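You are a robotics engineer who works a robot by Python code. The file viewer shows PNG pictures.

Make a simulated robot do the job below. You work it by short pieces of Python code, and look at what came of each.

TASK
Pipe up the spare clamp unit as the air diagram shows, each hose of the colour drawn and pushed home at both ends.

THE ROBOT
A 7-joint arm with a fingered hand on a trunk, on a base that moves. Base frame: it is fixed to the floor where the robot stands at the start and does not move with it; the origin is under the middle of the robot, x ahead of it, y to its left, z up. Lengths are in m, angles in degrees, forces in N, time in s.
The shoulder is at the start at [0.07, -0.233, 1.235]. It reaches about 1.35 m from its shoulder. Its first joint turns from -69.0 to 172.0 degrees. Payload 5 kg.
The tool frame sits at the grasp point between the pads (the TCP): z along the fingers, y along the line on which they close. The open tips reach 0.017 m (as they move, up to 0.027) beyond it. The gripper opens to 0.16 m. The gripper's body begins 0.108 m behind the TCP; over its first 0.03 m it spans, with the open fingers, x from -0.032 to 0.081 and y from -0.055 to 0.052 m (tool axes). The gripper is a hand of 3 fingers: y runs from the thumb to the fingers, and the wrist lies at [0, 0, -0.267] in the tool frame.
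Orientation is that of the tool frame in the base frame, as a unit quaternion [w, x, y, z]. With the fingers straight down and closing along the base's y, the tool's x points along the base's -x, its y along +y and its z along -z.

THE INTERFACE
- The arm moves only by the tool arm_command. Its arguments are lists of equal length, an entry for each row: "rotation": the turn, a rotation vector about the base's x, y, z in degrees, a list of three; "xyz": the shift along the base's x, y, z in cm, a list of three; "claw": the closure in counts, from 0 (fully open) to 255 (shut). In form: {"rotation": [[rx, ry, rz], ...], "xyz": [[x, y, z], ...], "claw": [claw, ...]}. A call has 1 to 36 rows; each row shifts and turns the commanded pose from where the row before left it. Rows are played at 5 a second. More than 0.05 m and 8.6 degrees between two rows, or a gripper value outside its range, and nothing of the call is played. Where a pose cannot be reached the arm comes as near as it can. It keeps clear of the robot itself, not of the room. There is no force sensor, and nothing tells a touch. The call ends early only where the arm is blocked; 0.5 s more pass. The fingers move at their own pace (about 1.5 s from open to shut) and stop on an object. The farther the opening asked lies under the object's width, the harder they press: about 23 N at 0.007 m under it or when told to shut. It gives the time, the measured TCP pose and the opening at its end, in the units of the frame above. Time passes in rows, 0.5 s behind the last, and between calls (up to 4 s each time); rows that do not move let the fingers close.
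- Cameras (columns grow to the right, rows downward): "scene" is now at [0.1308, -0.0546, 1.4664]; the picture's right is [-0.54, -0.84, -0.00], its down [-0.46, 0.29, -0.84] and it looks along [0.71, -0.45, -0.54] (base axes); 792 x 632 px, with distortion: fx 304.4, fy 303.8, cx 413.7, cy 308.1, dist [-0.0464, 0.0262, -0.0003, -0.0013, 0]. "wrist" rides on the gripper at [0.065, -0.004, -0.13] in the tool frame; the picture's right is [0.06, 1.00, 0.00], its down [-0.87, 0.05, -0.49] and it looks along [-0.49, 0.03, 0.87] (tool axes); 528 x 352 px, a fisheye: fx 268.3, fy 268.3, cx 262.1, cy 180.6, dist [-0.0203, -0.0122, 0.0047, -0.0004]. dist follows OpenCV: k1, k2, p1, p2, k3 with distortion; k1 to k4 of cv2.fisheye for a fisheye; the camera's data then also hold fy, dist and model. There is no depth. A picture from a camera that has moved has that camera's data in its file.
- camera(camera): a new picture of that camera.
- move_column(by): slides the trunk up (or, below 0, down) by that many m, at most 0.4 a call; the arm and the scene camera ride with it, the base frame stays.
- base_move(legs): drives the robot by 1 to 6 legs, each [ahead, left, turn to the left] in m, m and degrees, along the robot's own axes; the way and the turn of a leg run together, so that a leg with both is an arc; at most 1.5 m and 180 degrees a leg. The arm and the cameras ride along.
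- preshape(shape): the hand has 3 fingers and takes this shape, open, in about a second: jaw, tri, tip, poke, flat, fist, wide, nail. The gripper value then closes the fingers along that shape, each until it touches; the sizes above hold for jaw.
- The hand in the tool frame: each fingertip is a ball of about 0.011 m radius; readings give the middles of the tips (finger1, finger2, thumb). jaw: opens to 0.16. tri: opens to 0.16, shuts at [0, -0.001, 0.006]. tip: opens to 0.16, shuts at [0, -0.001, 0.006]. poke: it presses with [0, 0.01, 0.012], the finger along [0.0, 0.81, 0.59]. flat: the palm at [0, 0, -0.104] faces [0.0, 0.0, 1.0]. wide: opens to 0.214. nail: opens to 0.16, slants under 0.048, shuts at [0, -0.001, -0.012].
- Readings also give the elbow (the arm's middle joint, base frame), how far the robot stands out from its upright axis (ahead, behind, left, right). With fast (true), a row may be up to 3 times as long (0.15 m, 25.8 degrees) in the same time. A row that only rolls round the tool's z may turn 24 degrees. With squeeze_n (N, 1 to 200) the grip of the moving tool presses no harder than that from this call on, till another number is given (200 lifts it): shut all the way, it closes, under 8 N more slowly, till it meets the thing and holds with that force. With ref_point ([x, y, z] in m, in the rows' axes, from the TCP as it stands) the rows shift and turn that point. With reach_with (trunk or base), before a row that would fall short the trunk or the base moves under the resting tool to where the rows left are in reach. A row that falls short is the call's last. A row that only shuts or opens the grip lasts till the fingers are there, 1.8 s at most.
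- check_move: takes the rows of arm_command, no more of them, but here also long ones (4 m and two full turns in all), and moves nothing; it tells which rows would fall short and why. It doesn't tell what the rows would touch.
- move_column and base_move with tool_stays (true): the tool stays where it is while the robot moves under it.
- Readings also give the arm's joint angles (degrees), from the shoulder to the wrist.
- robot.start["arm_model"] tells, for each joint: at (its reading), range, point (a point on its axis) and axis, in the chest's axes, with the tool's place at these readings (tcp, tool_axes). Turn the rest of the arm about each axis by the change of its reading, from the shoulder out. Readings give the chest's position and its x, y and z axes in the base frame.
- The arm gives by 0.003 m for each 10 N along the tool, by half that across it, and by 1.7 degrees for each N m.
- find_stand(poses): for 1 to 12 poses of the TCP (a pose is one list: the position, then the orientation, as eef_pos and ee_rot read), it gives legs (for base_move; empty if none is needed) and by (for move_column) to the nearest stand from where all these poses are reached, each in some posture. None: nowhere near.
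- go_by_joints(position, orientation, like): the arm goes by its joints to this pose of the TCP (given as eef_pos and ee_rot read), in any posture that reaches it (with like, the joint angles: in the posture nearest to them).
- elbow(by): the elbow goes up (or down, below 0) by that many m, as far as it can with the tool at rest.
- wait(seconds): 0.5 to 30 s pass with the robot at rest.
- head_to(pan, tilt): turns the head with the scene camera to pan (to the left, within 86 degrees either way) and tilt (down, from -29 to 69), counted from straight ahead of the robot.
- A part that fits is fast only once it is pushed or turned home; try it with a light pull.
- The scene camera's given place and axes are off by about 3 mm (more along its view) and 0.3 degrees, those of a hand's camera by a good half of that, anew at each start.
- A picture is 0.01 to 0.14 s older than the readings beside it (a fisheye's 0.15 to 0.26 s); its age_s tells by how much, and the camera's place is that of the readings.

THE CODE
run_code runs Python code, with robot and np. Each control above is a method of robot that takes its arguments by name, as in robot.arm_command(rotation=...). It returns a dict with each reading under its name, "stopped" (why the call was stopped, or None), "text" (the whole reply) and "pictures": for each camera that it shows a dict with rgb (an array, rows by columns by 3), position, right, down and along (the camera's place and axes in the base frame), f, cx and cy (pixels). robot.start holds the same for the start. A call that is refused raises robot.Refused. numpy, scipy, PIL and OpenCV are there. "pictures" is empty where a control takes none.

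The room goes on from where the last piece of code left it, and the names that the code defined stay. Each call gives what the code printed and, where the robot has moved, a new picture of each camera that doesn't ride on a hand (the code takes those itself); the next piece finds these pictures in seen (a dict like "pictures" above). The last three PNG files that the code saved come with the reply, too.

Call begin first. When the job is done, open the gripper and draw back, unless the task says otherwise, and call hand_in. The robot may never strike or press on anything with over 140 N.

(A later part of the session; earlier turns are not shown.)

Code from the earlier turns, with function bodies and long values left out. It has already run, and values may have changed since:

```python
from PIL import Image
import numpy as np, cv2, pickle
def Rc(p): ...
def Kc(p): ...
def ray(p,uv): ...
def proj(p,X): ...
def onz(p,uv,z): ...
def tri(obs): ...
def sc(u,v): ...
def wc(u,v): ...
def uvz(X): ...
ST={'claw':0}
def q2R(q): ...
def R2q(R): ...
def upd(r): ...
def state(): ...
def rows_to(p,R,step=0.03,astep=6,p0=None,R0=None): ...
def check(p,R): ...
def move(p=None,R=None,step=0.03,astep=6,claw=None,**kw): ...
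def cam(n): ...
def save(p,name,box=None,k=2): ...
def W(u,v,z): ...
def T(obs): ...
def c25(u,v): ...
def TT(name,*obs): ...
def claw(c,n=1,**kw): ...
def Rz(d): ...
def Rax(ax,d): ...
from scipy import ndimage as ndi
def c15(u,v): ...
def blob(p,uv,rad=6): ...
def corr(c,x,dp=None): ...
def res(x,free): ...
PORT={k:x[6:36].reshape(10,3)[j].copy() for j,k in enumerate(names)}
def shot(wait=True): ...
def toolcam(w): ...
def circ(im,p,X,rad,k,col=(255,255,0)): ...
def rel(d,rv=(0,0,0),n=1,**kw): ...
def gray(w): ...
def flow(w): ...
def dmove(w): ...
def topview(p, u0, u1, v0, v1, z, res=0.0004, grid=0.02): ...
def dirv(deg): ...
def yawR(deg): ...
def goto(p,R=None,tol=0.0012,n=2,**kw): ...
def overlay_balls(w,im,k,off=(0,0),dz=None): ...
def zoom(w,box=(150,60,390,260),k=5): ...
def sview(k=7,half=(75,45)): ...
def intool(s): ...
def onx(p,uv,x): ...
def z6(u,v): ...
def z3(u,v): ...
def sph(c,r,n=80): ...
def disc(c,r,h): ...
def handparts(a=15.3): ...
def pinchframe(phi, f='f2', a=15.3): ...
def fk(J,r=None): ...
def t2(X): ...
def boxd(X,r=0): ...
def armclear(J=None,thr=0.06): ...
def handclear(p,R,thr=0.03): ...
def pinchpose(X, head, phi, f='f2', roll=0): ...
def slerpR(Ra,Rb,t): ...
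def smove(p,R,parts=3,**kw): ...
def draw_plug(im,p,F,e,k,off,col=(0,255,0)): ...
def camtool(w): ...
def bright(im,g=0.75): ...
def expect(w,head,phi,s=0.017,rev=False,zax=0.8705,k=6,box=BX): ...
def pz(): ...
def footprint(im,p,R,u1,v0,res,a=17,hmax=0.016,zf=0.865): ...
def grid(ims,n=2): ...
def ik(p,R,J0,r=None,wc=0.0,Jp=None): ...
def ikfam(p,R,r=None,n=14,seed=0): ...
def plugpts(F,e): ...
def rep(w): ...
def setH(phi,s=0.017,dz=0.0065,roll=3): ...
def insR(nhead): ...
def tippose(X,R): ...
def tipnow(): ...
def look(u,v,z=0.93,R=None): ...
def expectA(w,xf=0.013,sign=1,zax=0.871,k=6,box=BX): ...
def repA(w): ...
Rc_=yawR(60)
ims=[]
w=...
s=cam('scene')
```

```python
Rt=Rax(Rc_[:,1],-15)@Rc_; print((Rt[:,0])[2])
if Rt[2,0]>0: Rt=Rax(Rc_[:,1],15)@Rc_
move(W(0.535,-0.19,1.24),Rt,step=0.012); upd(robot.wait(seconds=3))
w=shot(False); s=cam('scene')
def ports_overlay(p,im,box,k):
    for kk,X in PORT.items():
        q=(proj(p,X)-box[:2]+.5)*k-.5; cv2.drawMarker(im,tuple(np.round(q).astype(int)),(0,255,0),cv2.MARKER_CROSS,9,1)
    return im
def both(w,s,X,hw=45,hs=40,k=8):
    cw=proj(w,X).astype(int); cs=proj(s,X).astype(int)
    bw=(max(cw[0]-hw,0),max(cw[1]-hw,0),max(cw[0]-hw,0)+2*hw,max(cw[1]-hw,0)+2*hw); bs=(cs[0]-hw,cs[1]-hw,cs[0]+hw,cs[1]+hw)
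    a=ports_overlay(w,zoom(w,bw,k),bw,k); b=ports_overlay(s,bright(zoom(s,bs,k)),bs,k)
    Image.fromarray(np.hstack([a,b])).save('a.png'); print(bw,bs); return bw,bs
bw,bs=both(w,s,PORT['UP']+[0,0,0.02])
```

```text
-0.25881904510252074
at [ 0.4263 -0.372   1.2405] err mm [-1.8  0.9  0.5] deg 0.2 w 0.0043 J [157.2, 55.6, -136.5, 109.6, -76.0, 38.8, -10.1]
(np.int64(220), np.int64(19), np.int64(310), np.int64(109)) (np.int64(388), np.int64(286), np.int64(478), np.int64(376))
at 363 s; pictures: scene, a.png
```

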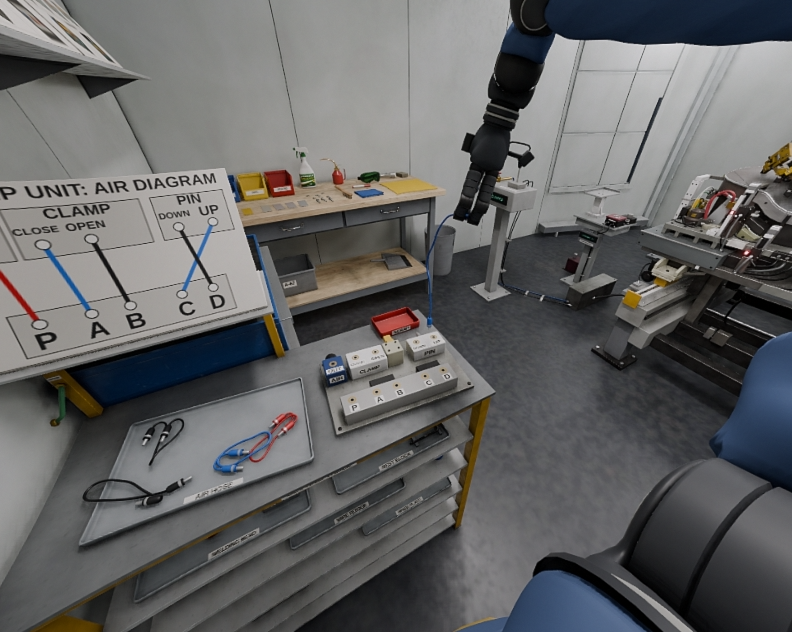

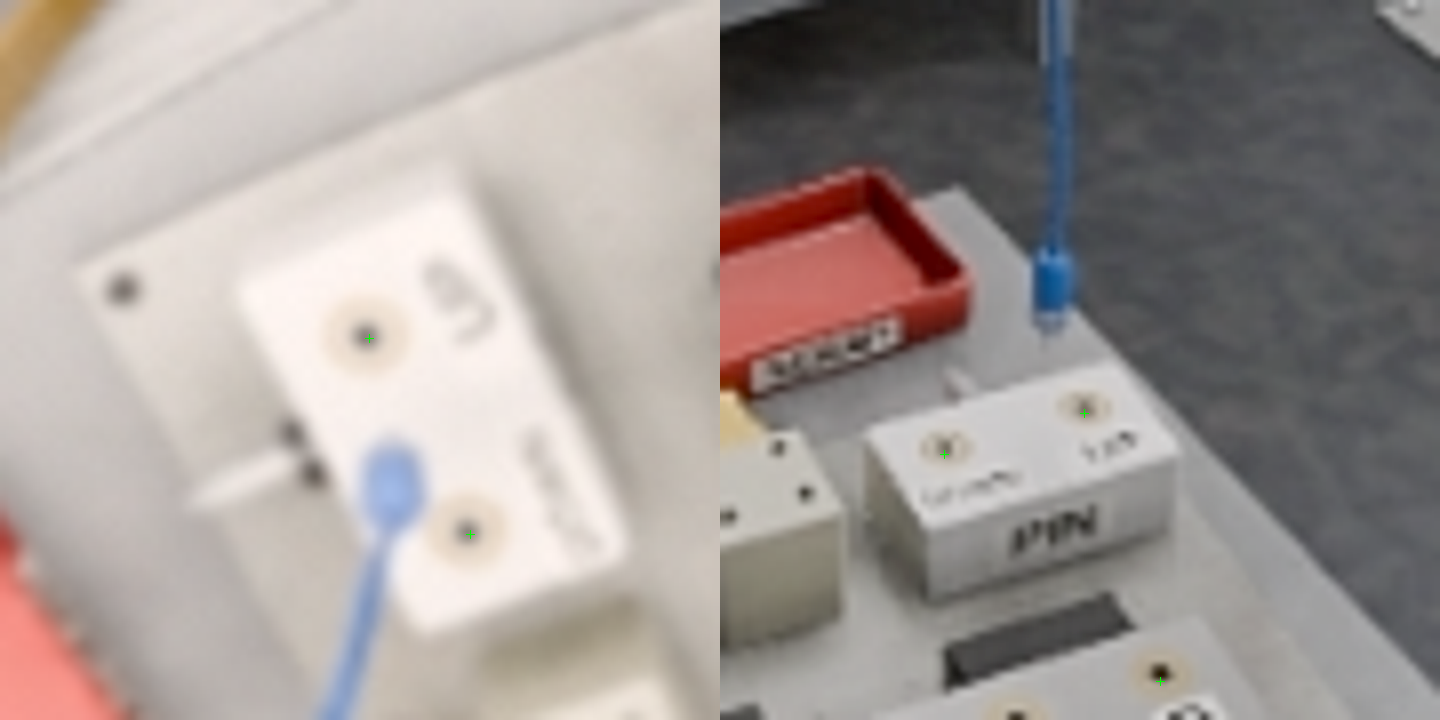

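```python
def blob2(p,uv,s1,s2,rad=3):
    g=p['rgb'][...,0].astype(float); L=ndi.gaussian_filter(g,s2)-ndi.gaussian_filter(g,s1)
    x,y=int(round(uv[0])),int(round(uv[1]))
    if x<rad+3 or y<rad+3 or x>=g.shape[1]-rad-3 or y>=g.shape[0]-rad-3: return None
    sub=L[y-rad:y+rad+1,x-rad:x+rad+1]; j,i=np.unravel_index(sub.argmax(),sub.shape)
    if min(i,j)==0 or max(i,j)==2*rad: return None
    y+=j-rad;x+=i-rad
    dx=0.5*(L[y,x-1]-L[y,x+1])/(L[y,x-1]-2*L[y,x]+L[y,x+1]); dy=0.5*(L[y-1,x]-L[y+1,x])/(L[y-1,x]-2*L[y,x]+L[y+1,x])
    return np.array([x+dx,y+dy]),L[y,x]
def portoff(p,keys):
    o=[]
    for k in keys:
        q=proj(p,PORT[k]); b=blob2(p,q,*((1.2,3) if p['model']=='fisheye' else (0.7,2)))
        if b and b[1]>8: o.append(b[0]-q)
    return np.median(o,0) if o else np.zeros(2)
def colmap(rgb,col):
    f=rgb.astype(float)
    if col=='blue': return np.clip(f[...,2]-f[...,0]-10,0,None)
    if col=='red': return np.clip(f[...,0]-f[...,2]-15,0,None)
    return np.clip(130-f.max(2),0,None)
def bodyc(p,X,col,rad):
    q=proj(p,X); d=np.linalg.norm(X-p['position']); rp=0.006/d*p['f']
    m=ndi.gaussian_filter(colmap(p['rgb'],col),rp*0.6); x,y=int(q[0]),int(q[1]); x0=max(x-rad,0); y0=max(y-rad,0)
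    sub=m[y0:y+rad+1,x0:x+rad+1]; th=sub.max()*0.62; lab,_=ndi.label(sub>th); j,i=np.unravel_index(sub.argmax(),sub.shape)
    wgt=(lab==lab[j,i])*(sub-th); cy,cx=ndi.center_of_mass(wgt); return np.array([cx+x0,cy+y0])
def hang(port,col,Xg,keys,rad=14,show=True):
    w=shot(False); s=cam('scene'); ow=portoff(w,keys); os_=portoff(s,keys)
    qw=bodyc(w,Xg,col,rad); qs=bodyc(s,Xg,col,rad//2+2)
    X,e=tri([(w,qw-ow),(s,qs-os_)]); d=X-PORT[port]; print('body rel port',(uvz(d)*1000).round(1),'res',e,'offs',ow.round(1),os_.round(1))
    if show: both(w,s,PORT[port]+[0,0,0.02],hw=36,k=10)
    return X,w,s
keys=['UP','DOWN','C','D']
X,w,s=hang('UP','blue',PORT['UP']+W(0.01,-0.005,0.05),keys,20,False)
for i in range(3):
    d=PORT['UP']+[0,0,0.027+(0.012 if i==0 else 0.007)]-X
    rel(d,n=3); upd(robot.wait(seconds=2)); X,w,s=hang('UP','blue',X+d,keys)
```

```text
body rel port [13.1 -0.7 59.6] res [array([ 0.1, -0.1]), array([-0.1, -0. ])] offs [-0.4 -0.2] [ 0.1 -0.9]
body rel port [12.8 -0.9 58.8] res [array([-0. ,  0.1]), array([0., 0.])] offs [ 0.1 -0.7] [ 0. -1.]
(np.int64(232), np.int64(39), np.int64(304), np.int64(111)) (np.int64(397), np.int64(297), np.int64(469), np.int64(369))
body rel port [ 3.6  2.1 27.6] res [array([ 0.1, -0.3]), array([-0.2, -0.1])] offs [-0.1 -0.3] [ 0.1 -1. ]
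(np.int64(235), np.int64(52), np.int64(307), np.int64(124)) (np.int64(397), np.int64(297), np.int64(469), np.int64(369))
body rel port [ 3.7  1.8 27.6] res [array([ 0.2, -0.4]), array([-0.2, -0.2])] offs [ 0.2 -0.7] [ 0.1 -1. ]
(np.int64(237), np.int64(52), np.int64(309), np.int64(124)) (np.int64(397), np.int64(297), np.int64(469), np.int64(369))
at 373 s; pictures: scene, a.png
```

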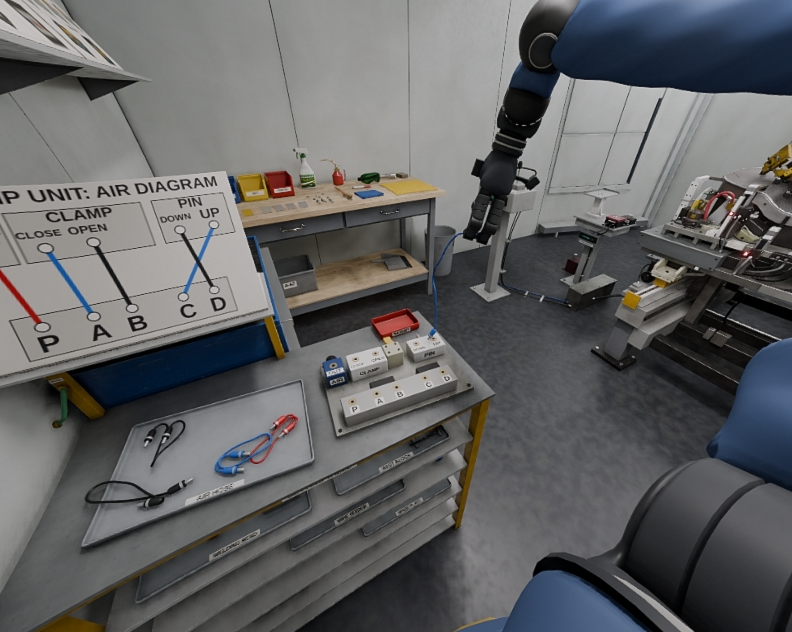

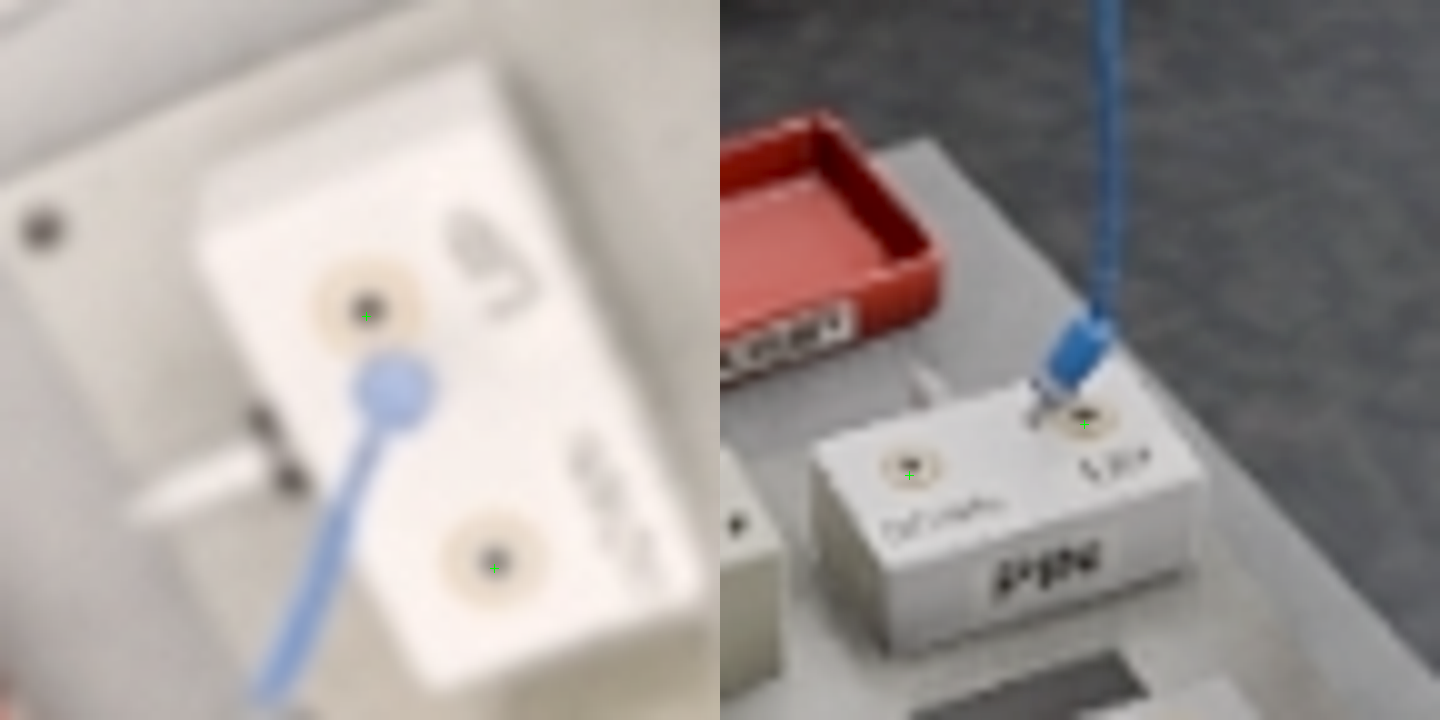

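```python
ims=[]
for i in range(6):
    rel([0,0,0.006],n=1); upd(robot.wait(seconds=1.0)); print(uvz(ST['p']),end=' '); X,w,s=hang('UP','blue',X,keys,show=False)
    ims.append(bright(zoom(s,(410,220,490,350),4)))
grid(ims,6).save('a.png')
```

```text
[ 0.5057 -0.1911  1.207 ] body rel port [-8.8 -1.2 29.5] res [array([-0. ,  0.1]), array([0., 0.])] offs [ 0.2 -0.1] [ 0.1 -1. ]
[ 0.506  -0.1928  1.2121] body rel port [-16.2  -0.4  32.8] res [array([ 0.1, -0.3]), array([-0.1, -0.1])] offs [-0.4  0.4] [ 0.1 -1. ]
[ 0.5049 -0.1921  1.2189] body rel port [-19.6  -0.6  38.5] res [array([-0.,  0.]), array([0., 0.])] offs [0.2 0.6] [ 0.1 -1. ]
[ 0.505  -0.1912  1.2235] body rel port [-20.6  -0.4  44. ] res [array([ 0.1, -0.1]), array([-0.1, -0. ])] offs [ 1.  -0.9] [ 0.1 -1. ]
[ 0.5051 -0.1915  1.2301] body rel port [-20.8  -0.6  43.9] res [array([ 0.1, -0.1]), array([-0.1, -0. ])] offs [-0.1  0.5] [ 0.1 -1. ]
[ 0.5054 -0.1911  1.236 ] body rel port [-20.9   1.   53.9] res [array([-0., -0.]), array([ 0., -0.])] offs [-0.4 -0.5] [ 0.1 -1. ]
at 386 s; pictures: scene, a.png
```

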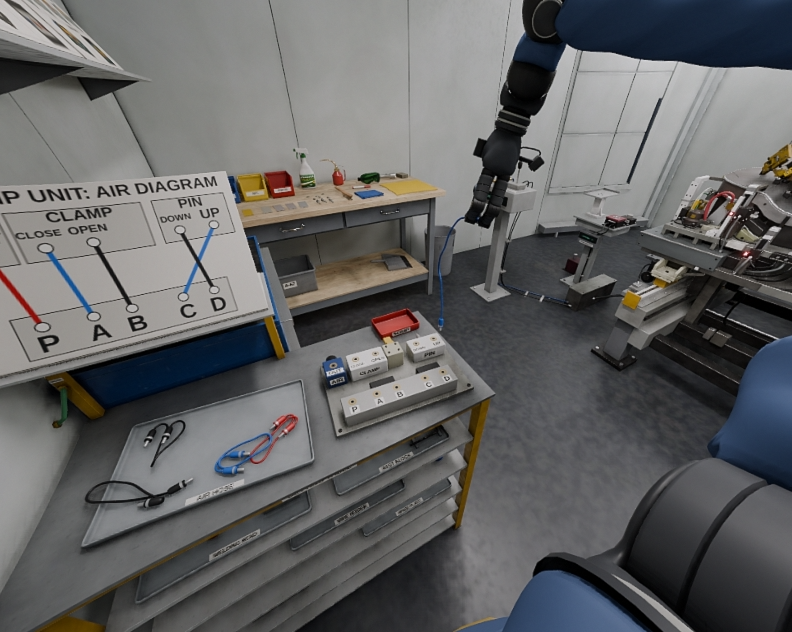

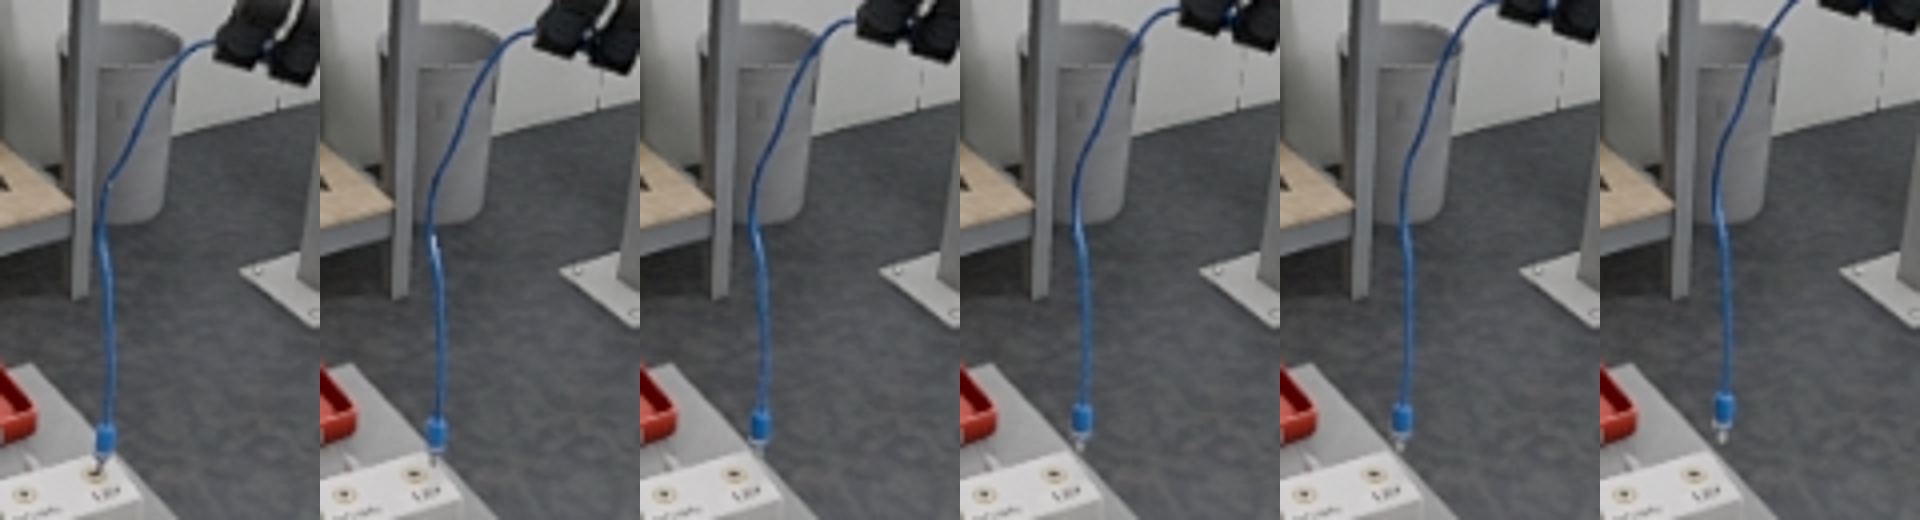

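```python
def rows(ds):
    return upd(robot.arm_command(rotation=[[0,0,0]]*len(ds),xyz=[list(np.array(d)*100) for d in ds],claw=[ST['claw']]*len(ds)))
def bob(d,amp=0.012,n=3):
    up=np.array([0,0,amp]); ds=[up+d/2,d/2]
    for i in range(n): ds+=[-up/3,-up/3,up/3,up/3]
    ds+=[-up/4]*4
    rows(ds)
for i in range(4):
    d=PORT['UP']+[0,0,0.036]-X
    bob(d); print(uvz(ST['p']),end=' '); X,w,s=hang('UP','blue',X+d,keys)
```

```text
[ 0.5249 -0.1923  1.219 ] body rel port [-1.1 -1.3 37.5] res [array([ 0.1, -0.1]), array([-0.1, -0. ])] offs [ 0.8 -0.4] [ 0.1 -0.9]
(np.int64(231), np.int64(36), np.int64(303), np.int64(108)) (np.int64(397), np.int64(297), np.int64(469), np.int64(369))
[ 0.5272 -0.191   1.2167] body rel port [ 1.1 -0.2 35. ] res [array([ 0.1, -0.2]), array([-0.1, -0.1])] offs [ 0.2 -0.1] [ 0. -1.]
(np.int64(230), np.int64(36), np.int64(302), np.int64(108)) (np.int64(397), np.int64(297), np.int64(469), np.int64(369))
[ 0.5264 -0.1909  1.2172] body rel port [-0.1 -0.  35.8] res [array([ 0.1, -0.2]), array([-0.1, -0. ])] offs [0.2 0.5] [ 0.1 -0.9]
(np.int64(230), np.int64(36), np.int64(302), np.int64(108)) (np.int64(397), np.int64(297), np.int64(469), np.int64(369))
[ 0.5256 -0.1908  1.2182] body rel port [ 0.1  0.4 35.5] res [array([ 0.1, -0.2]), array([-0.1, -0.1])] offs [-0.6 -0. ] [ 0. -1.]
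(np.int64(232), np.int64(36), np.int64(304), np.int64(108)) (np.int64(397), np.int64(297), np.int64(469), np.int64(369))
at 403 s; pictures: scene, a.png
```

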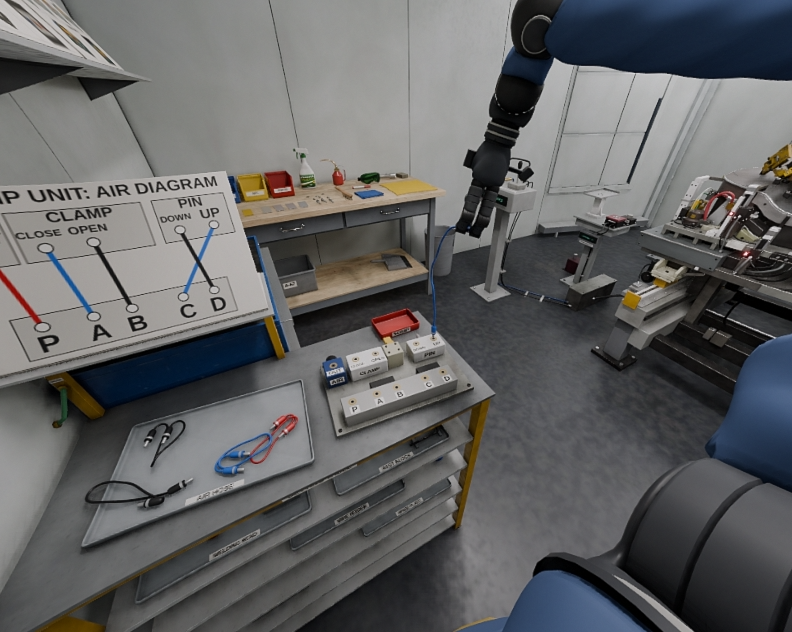

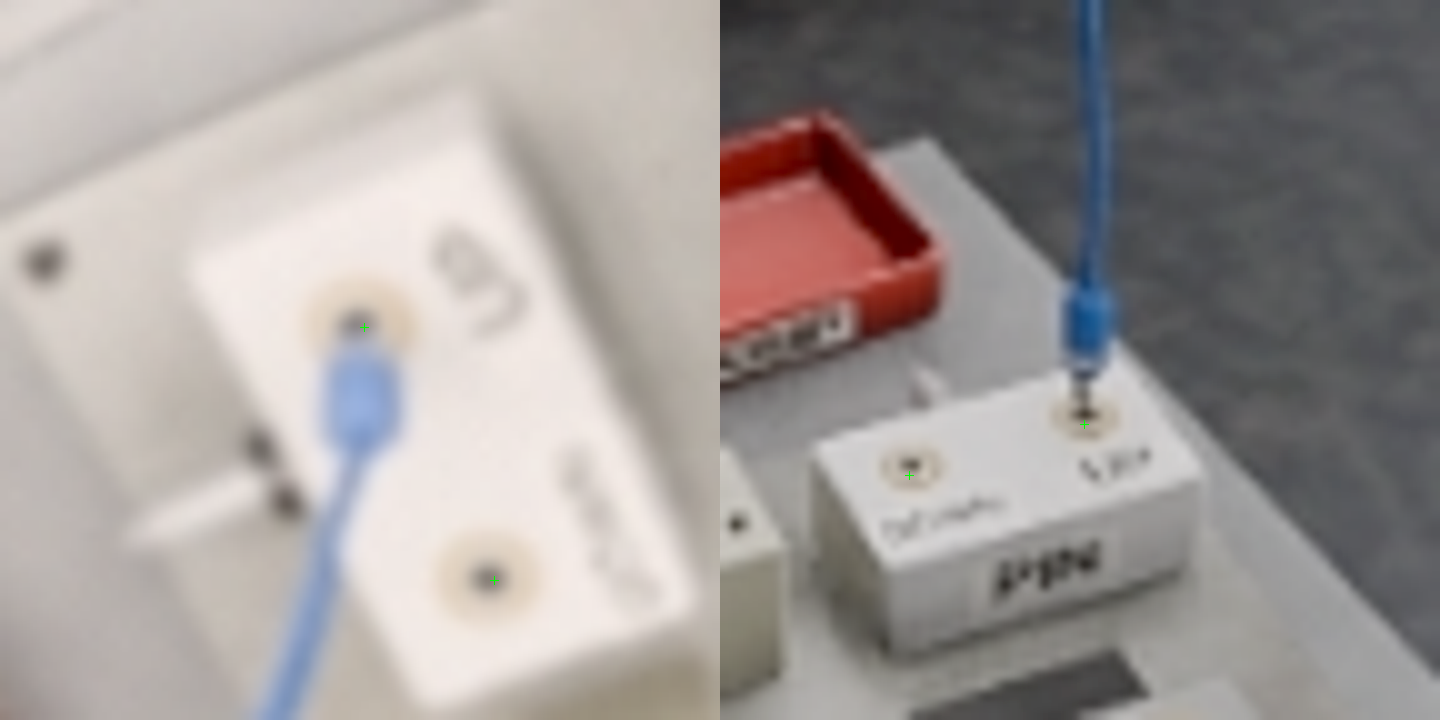

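```python
up=np.array([0,0,0.001])
rows([up*10,up*0]+[-up*2.5]*4+[-up*1.5]*10)
print(uvz(ST['p']),end=' '); X,w,s=hang('UP','blue',X-up*12,keys)
import shutil; shutil.copy('a.png','b.png')
rows([-up*2]*8)
print(uvz(ST['p']),end=' '); X,w,s=hang('UP','blue',X-up*3,keys)
```

```text
[ 0.5264 -0.1902  1.204 ] body rel port [-18.7   6.5  25.4] res [array([ 0.2, -0.5]), array([-0.3, -0.1])] offs [0.3 0.2] [ 0.1 -1. ]
(np.int64(230), np.int64(40), np.int64(302), np.int64(112)) (np.int64(397), np.int64(297), np.int64(469), np.int64(369))
[ 0.5285 -0.1898  1.1865] body rel port [-24.8   2.3  17.4] res [array([ 0. , -0.1]), array([-0., -0.])] offs [ 0.3 -0.7] [ 0. -1.]
(np.int64(230), np.int64(44), np.int64(302), np.int64(116)) (np.int64(397), np.int64(297), np.int64(469), np.int64(369))
at 409 s; pictures: scene, b.png, a.png
```

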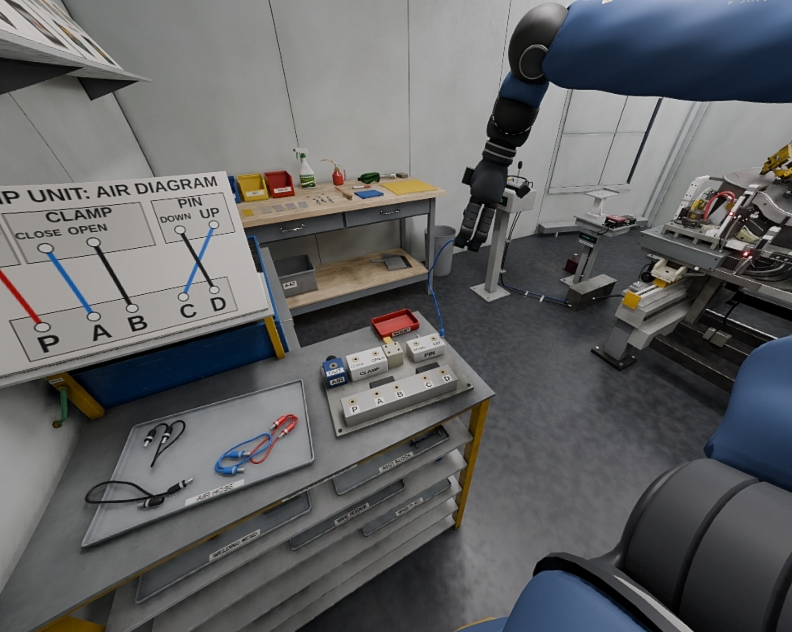

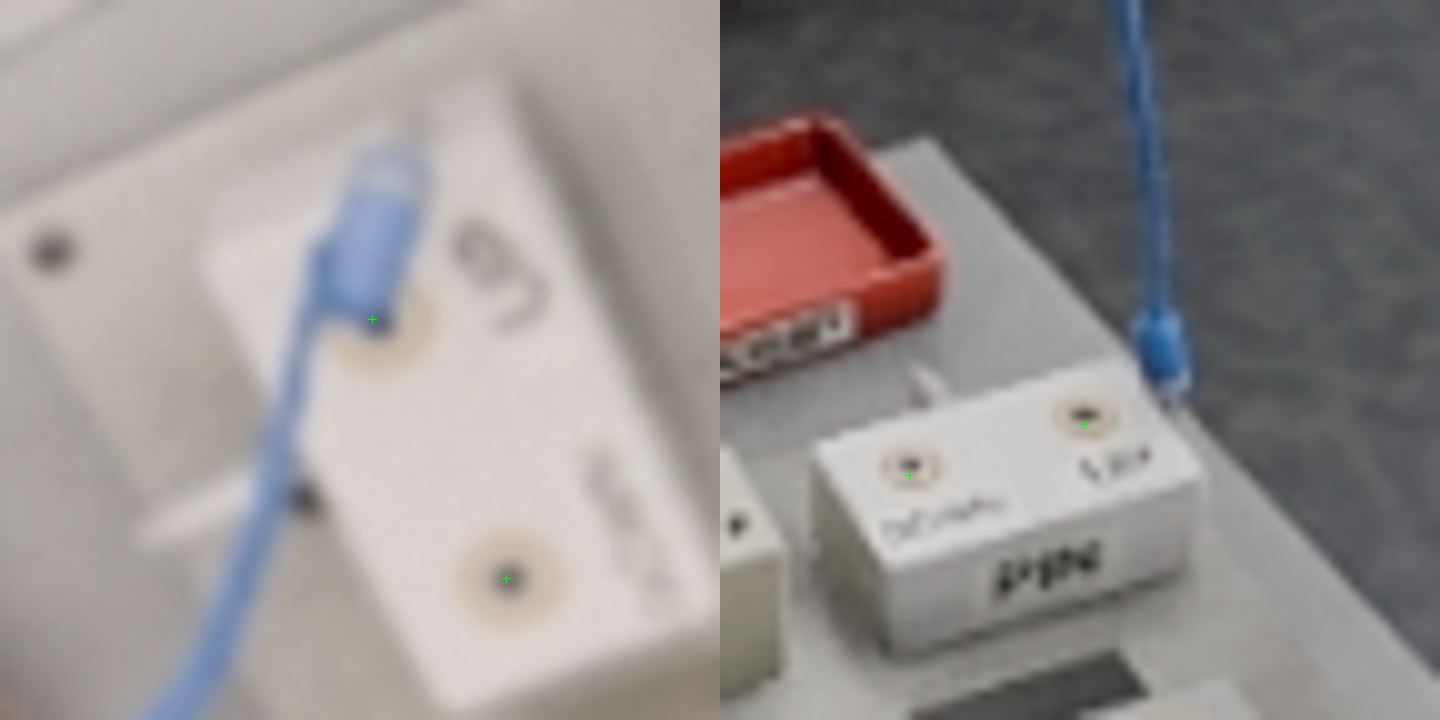

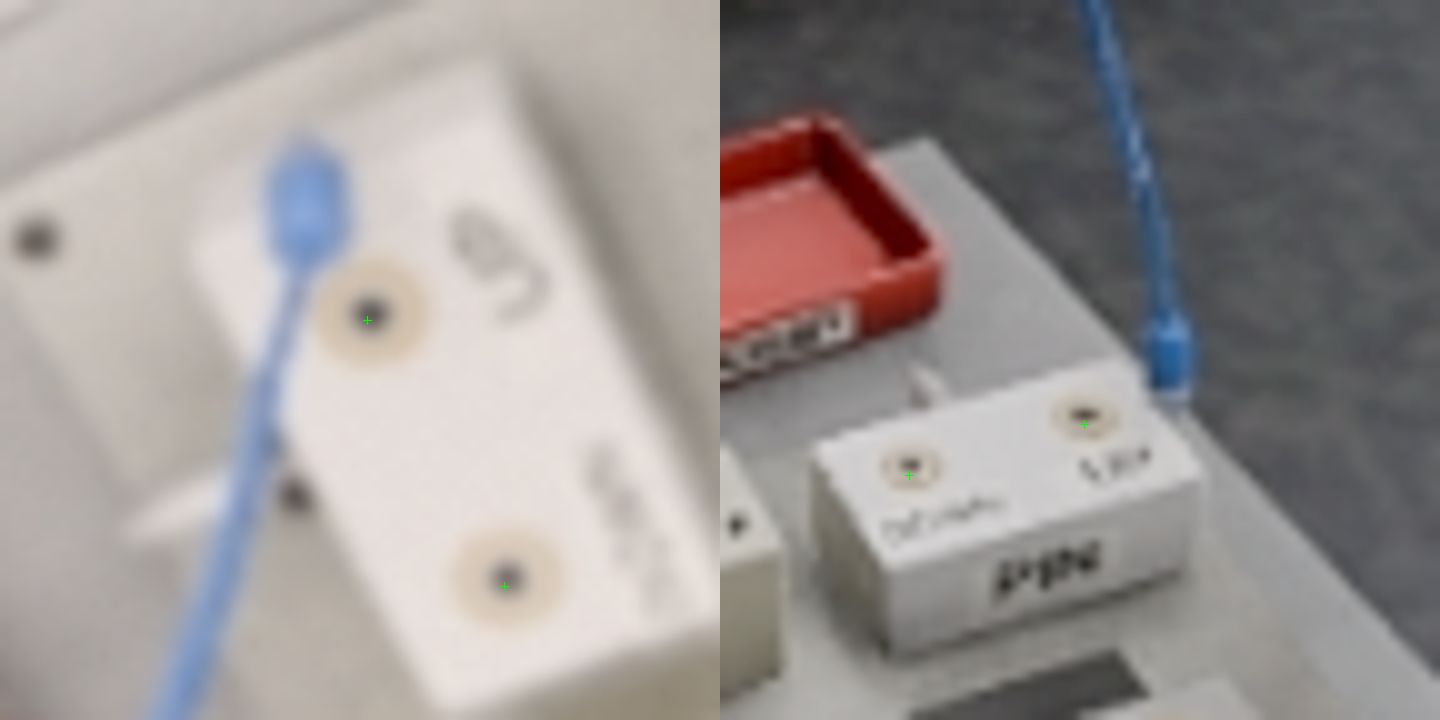

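```python
rows([up*10]*4); bob(np.zeros(3),n=4); X,w,s=hang('UP','blue',PORT['UP']+up*45,keys,show=False)
for i in range(3):
    d=PORT['UP']+[0,0,0.036]-X
    bob(d); print(uvz(ST['p']),end=' '); X,w,s=hang('UP','blue',X+d,keys,show=False)
ims=[];ims2=[]
for i in range(7):
    rows([up*4,-up*3,-up*3]); print(uvz(ST['p']),end=' '); X,w,s=hang('UP','blue',X,keys,show=False)
    ims.append(bright(zoom(s,(418,315,448,350),9))); q=proj(w,PORT['UP']).astype(int); ims2.append(zoom(w,(q[0]-15,q[1]-15,q[0]+15,q[1]+20),9))
    if np.linalg.norm((X-PORT['UP'])[:2])>0.006: break
Image.fromarray(np.vstack([np.hstack(ims),np.hstack(ims2)])).save('a.png')
```

```text
body rel port [-0.4  0.4 45.7] res [array([ 0.1, -0.3]), array([-0.2, -0.1])] offs [ 0.1 -0.5] [ 0.1 -1. ]
[ 0.5269 -0.1928  1.2173] body rel port [ 0.4 -0.4 34.9] res [array([ 0.1, -0.4]), array([-0.2, -0.1])] offs [0.5 0.5] [ 0. -1.]
[ 0.5254 -0.192   1.2172] body rel port [-0.4 -0.1 37.3] res [array([ 0.1, -0.2]), array([-0.1, -0.1])] offs [-0.2  0. ] [ 0. -1.]
[ 0.5268 -0.1901  1.2172] body rel port [ 0.2 -0.2 35.9] res [array([ 0.1, -0.3]), array([-0.1, -0.1])] offs [-0.1  0. ] [ 0.1 -1.1]
[ 0.5272 -0.1898  1.2145] body rel port [ 0.2  0.2 33.4] res [array([ 0. , -0.2]), array([-0.1, -0.1])] offs [0.4 0. ] [ 0. -1.]
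[ 0.5264 -0.1918  1.214 ] body rel port [ 0.5  0.7 34.6] res [array([ 0.1, -0.3]), array([-0.1, -0.1])] offs [-0.8 -0.4] [ 0. -1.]
[ 0.5267 -0.1902  1.2111] body rel port [ 0.5  1.1 34.7] res [array([ 0.1, -0.2]), array([-0.1, -0. ])] offs [-0.4 -1. ] [-0. -1.]
[ 0.527  -0.1906  1.2085] body rel port [ 0.4  1.  34.4] res [array([ 0. , -0.1]), array([-0., -0.])] offs [-0.4 -0.8] [ 0. -1.]
[ 0.5262 -0.1926  1.2066] body rel port [ 0.6  1.3 34.7] res [array([ 0. , -0.1]), array([-0.1, -0. ])] offs [-1.2 -1. ] [-0. -1.]
[ 0.5254 -0.1912  1.2047] body rel port [-0.1  0.8 35.5] res [array([-0.1,  0.3]), array([0.1, 0.1])] offs [-0.4 -0.1] [ 0.1 -1. ]
[ 0.5273 -0.1902  1.2033] body rel port [-1.4 -5.9 28.7] res [array([ 0. , -0.1]), array([-0.1, -0. ])] offs [0.7 0.1] [ 0. -1.]
at 436 s; pictures: scene, a.png
```

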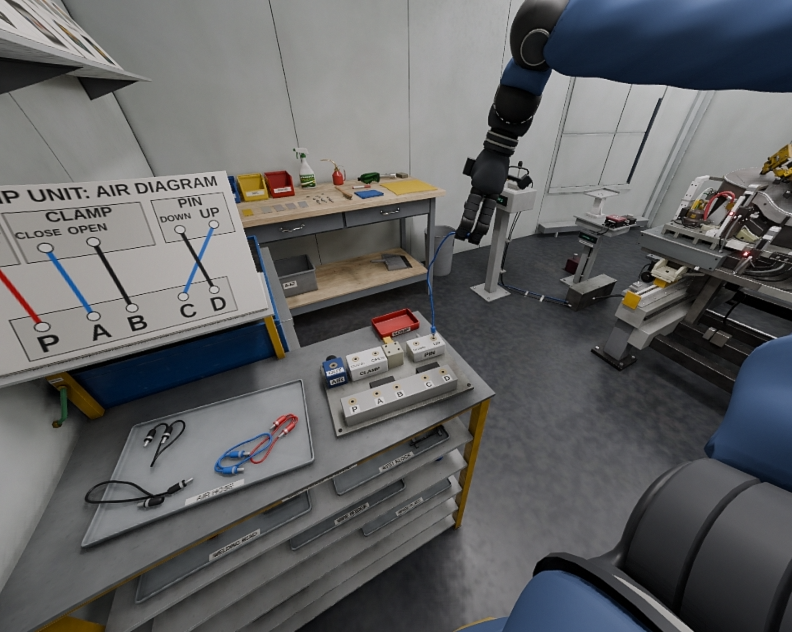

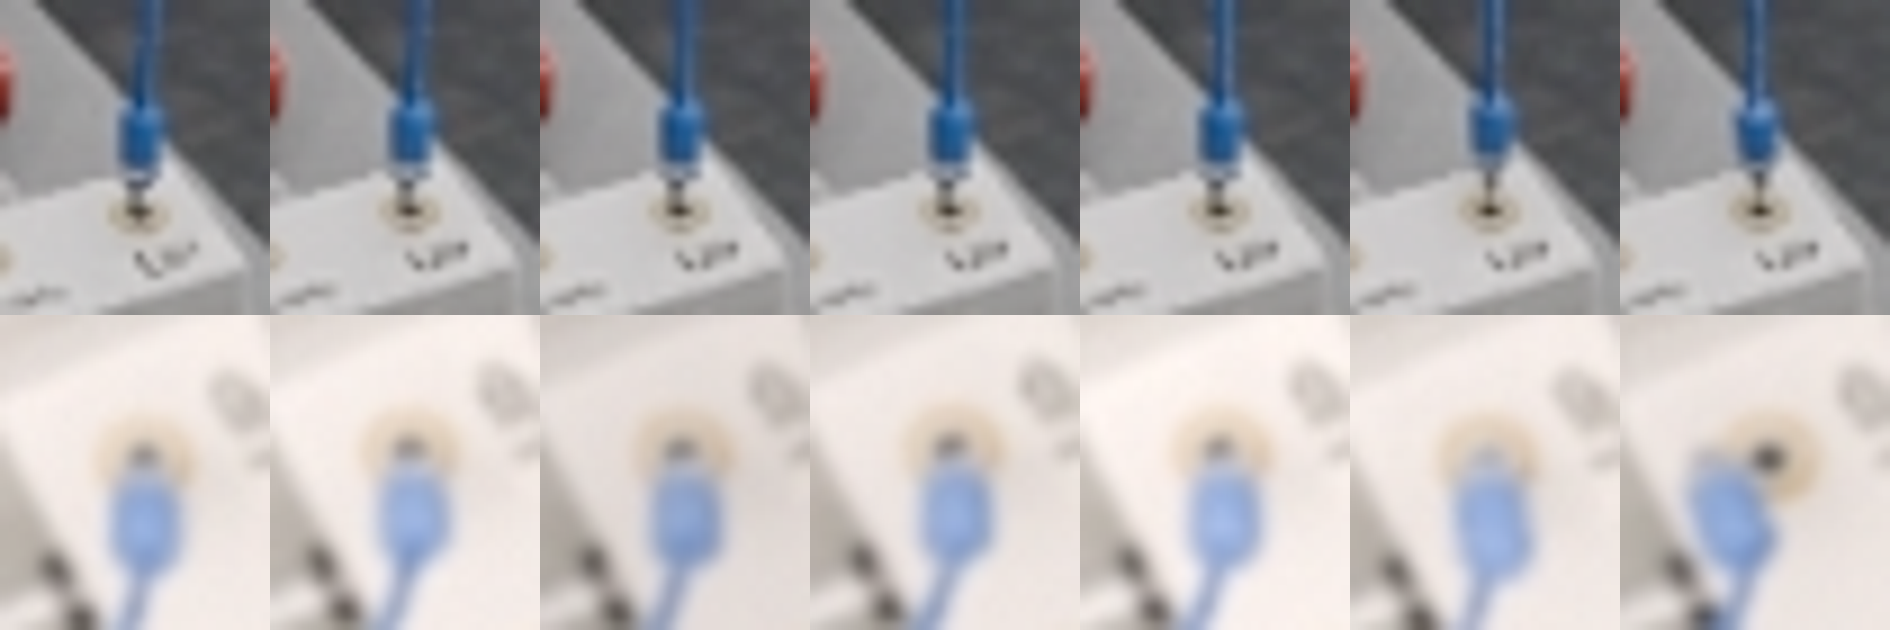

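```python
rows([up*10]*2); bob(np.zeros(3),n=4); X,w,s=hang('UP','blue',PORT['UP']+up*42,keys,show=False)
for i in range(3):
    d=PORT['UP']+[0,0,0.036]-X
    bob(d,n=5); print(uvz(ST['p']),end=' '); X,w,s=hang('UP','blue',X+d,keys,show=False)
    if np.linalg.norm((X-PORT['UP'])[:2])<0.0005 and i>0: break
ds=[up*12,up*0]+[-up*4,-up*4,up*4,up*4]*5+[-up*3]*10
rows(ds); print(uvz(ST['p']),end=' '); X,w,s=hang('UP','blue',X-up*10,keys)
```

```text
body rel port [ 0.3  0.2 41.8] res [array([ 0.1, -0.3]), array([-0.2, -0.1])] offs [0.  0.9] [ 0. -1.]
[ 0.5258 -0.1898  1.2167] body rel port [ 0.1  0.3 35. ] res [array([ 0.2, -0.4]), array([-0.3, -0.1])] offs [-0.7 -0.4] [ 0.1 -1.1]
[ 0.5267 -0.1911  1.2184] body rel port [-0.4 -0.2 35.9] res [array([ 0.1, -0.4]), array([-0.2, -0.1])] offs [0.2 0.4] [ 0. -1.]
[ 0.5261 -0.1912  1.2005] body rel port [ 1.8  3.1 28.3] res [array([ 0.1, -0.3]), array([-0.2, -0.1])] offs [-0.1 -0.2] [ 0.1 -1.1]
(np.int64(231), np.int64(40), np.int64(303), np.int64(112)) (np.int64(397), np.int64(297), np.int64(469), np.int64(369))
at 461 s; pictures: scene, a.png
```

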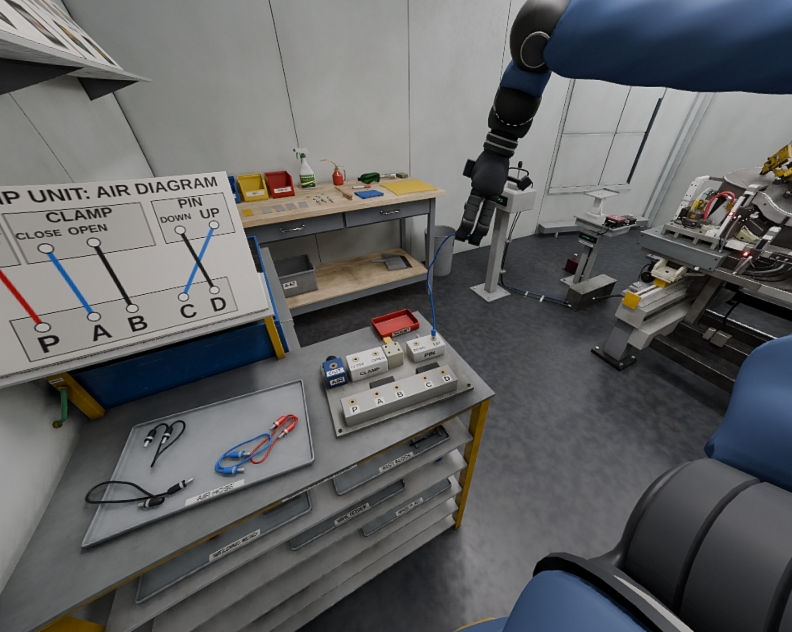

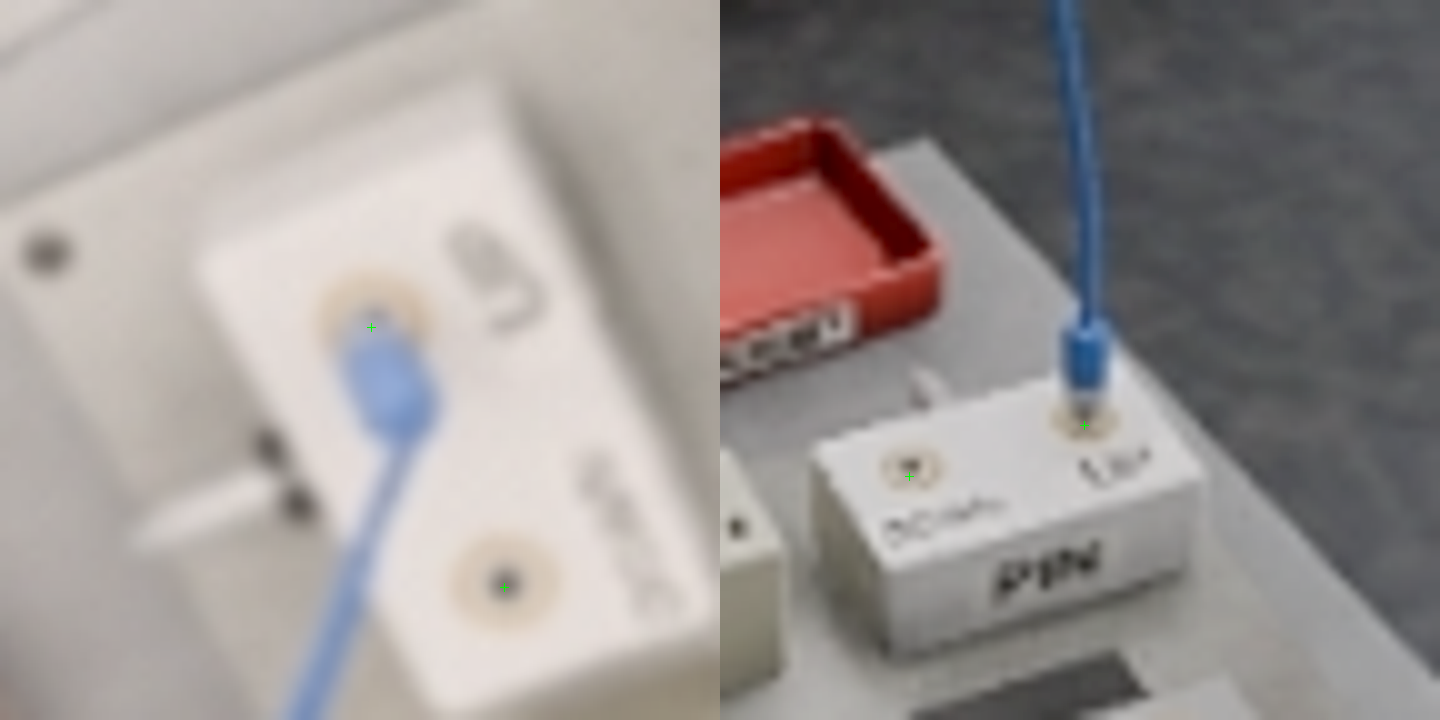

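```python
ims=[];ims2=[]
def rec():
    ims.append(bright(zoom(s,(418,315,448,350),9))); q=proj(w,PORT['UP']).astype(int); ims2.append(zoom(w,(q[0]-15,q[1]-15,q[0]+15,q[1]+20),9))
rec()
for d in (W(-0.008,-0.012,0),W(0.016,0,0),W(-0.016,0.012,0)):
    rows([d/2+up*3,d/2-up*3,up*4,-up*4,up*4,-up*4]); print(uvz(ST['p']),end=' '); X,w,s=hang('UP','blue',X,keys,show=False); rec()
Image.fromarray(np.vstack([np.hstack(ims),np.hstack(ims2)])).save('a.png')
```

```text
[ 0.518  -0.2036  1.2016] body rel port [ 0.6 -1.  28.6] res [array([ 0. , -0.1]), array([-0.1, -0. ])] offs [-0.2 -0.5] [ 0. -1.]
[ 0.5344 -0.2037  1.2002] body rel port [ 0.3 -1.5 28.3] res [array([ 0. , -0.1]), array([-0.1, -0. ])] offs [ 0.2 -0.5] [ 0. -1.]
[ 0.5177 -0.1912  1.2002] body rel port [ 0.3 -1.  28.2] res [array([ 0.1, -0.2]), array([-0.1, -0.1])] offs [-0.8 -0.9] [-0.  -1.1]
at 465 s; pictures: scene, a.png
```

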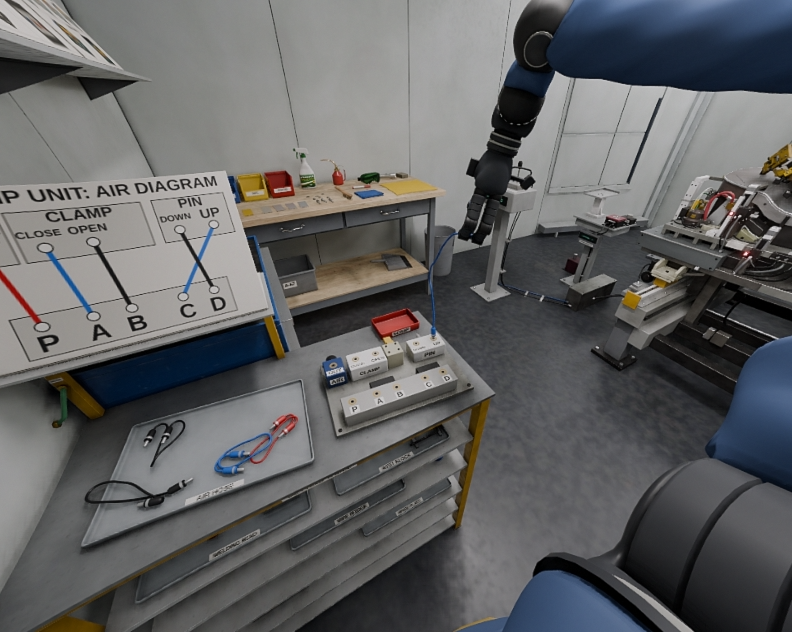

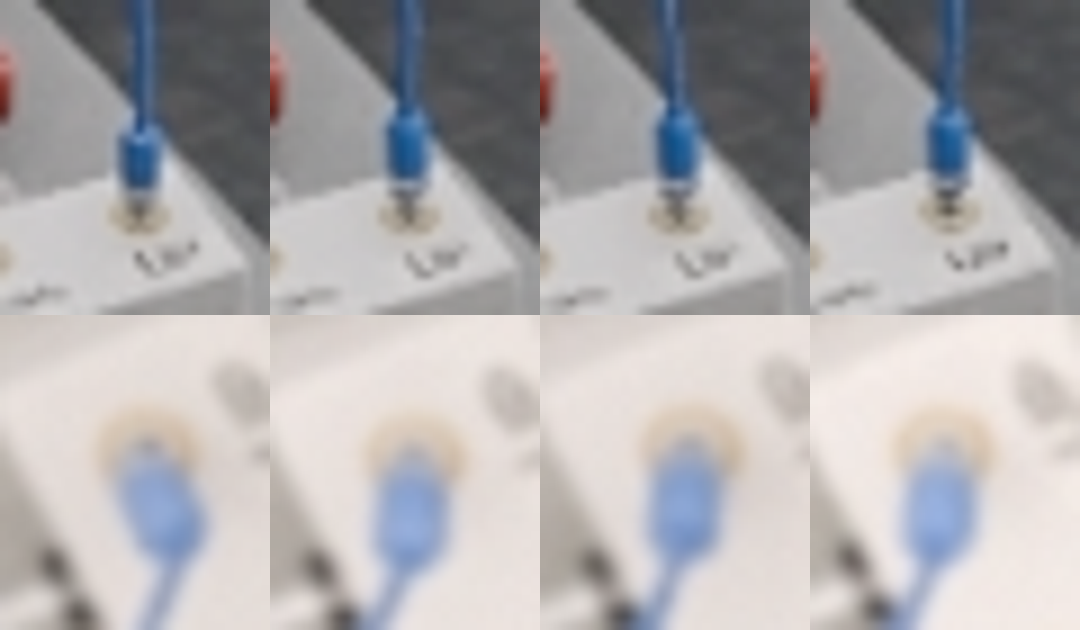

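```python
ims=[];ims2=[]
for d in (W(0.01,0,-0.02),W(0.01,0.01,-0.03),W(0.01,0.02,-0.04)):
    rows([d/5]*5); print(uvz(ST['p']),end=' '); X,w,s=hang('UP','blue',X,keys,show=False); 
    ims.append(bright(zoom(s,(400,220,500,370),5)))
    if np.linalg.norm((X-PORT['UP'])[:2])>0.012: break
Image.fromarray(np.hstack(ims)).save('a.png'); save(w,'b.png',k=2)
```

```text
[ 0.5273 -0.1914  1.1807] body rel port [ 5.5 -0.6 26.8] res [array([-0. ,  0.1]), array([0., 0.])] offs [-0.   0.5] [ 0.  -1.1]
[ 0.5372 -0.1801  1.1506] body rel port [ 6.4 -0.4 26.8] res [array([ 0.2, -0.4]), array([-0.2, -0.1])] offs [-0.3 -0.1] [ 0. -1.]
[ 0.5487 -0.1619  1.1101] body rel port [ 6.6 -0.1 26.9] res [array([ 0. , -0.1]), array([-0.1, -0. ])] offs [0.8 0.3] [-0. -1.]
at 469 s; pictures: scene, a.png, b.png
```

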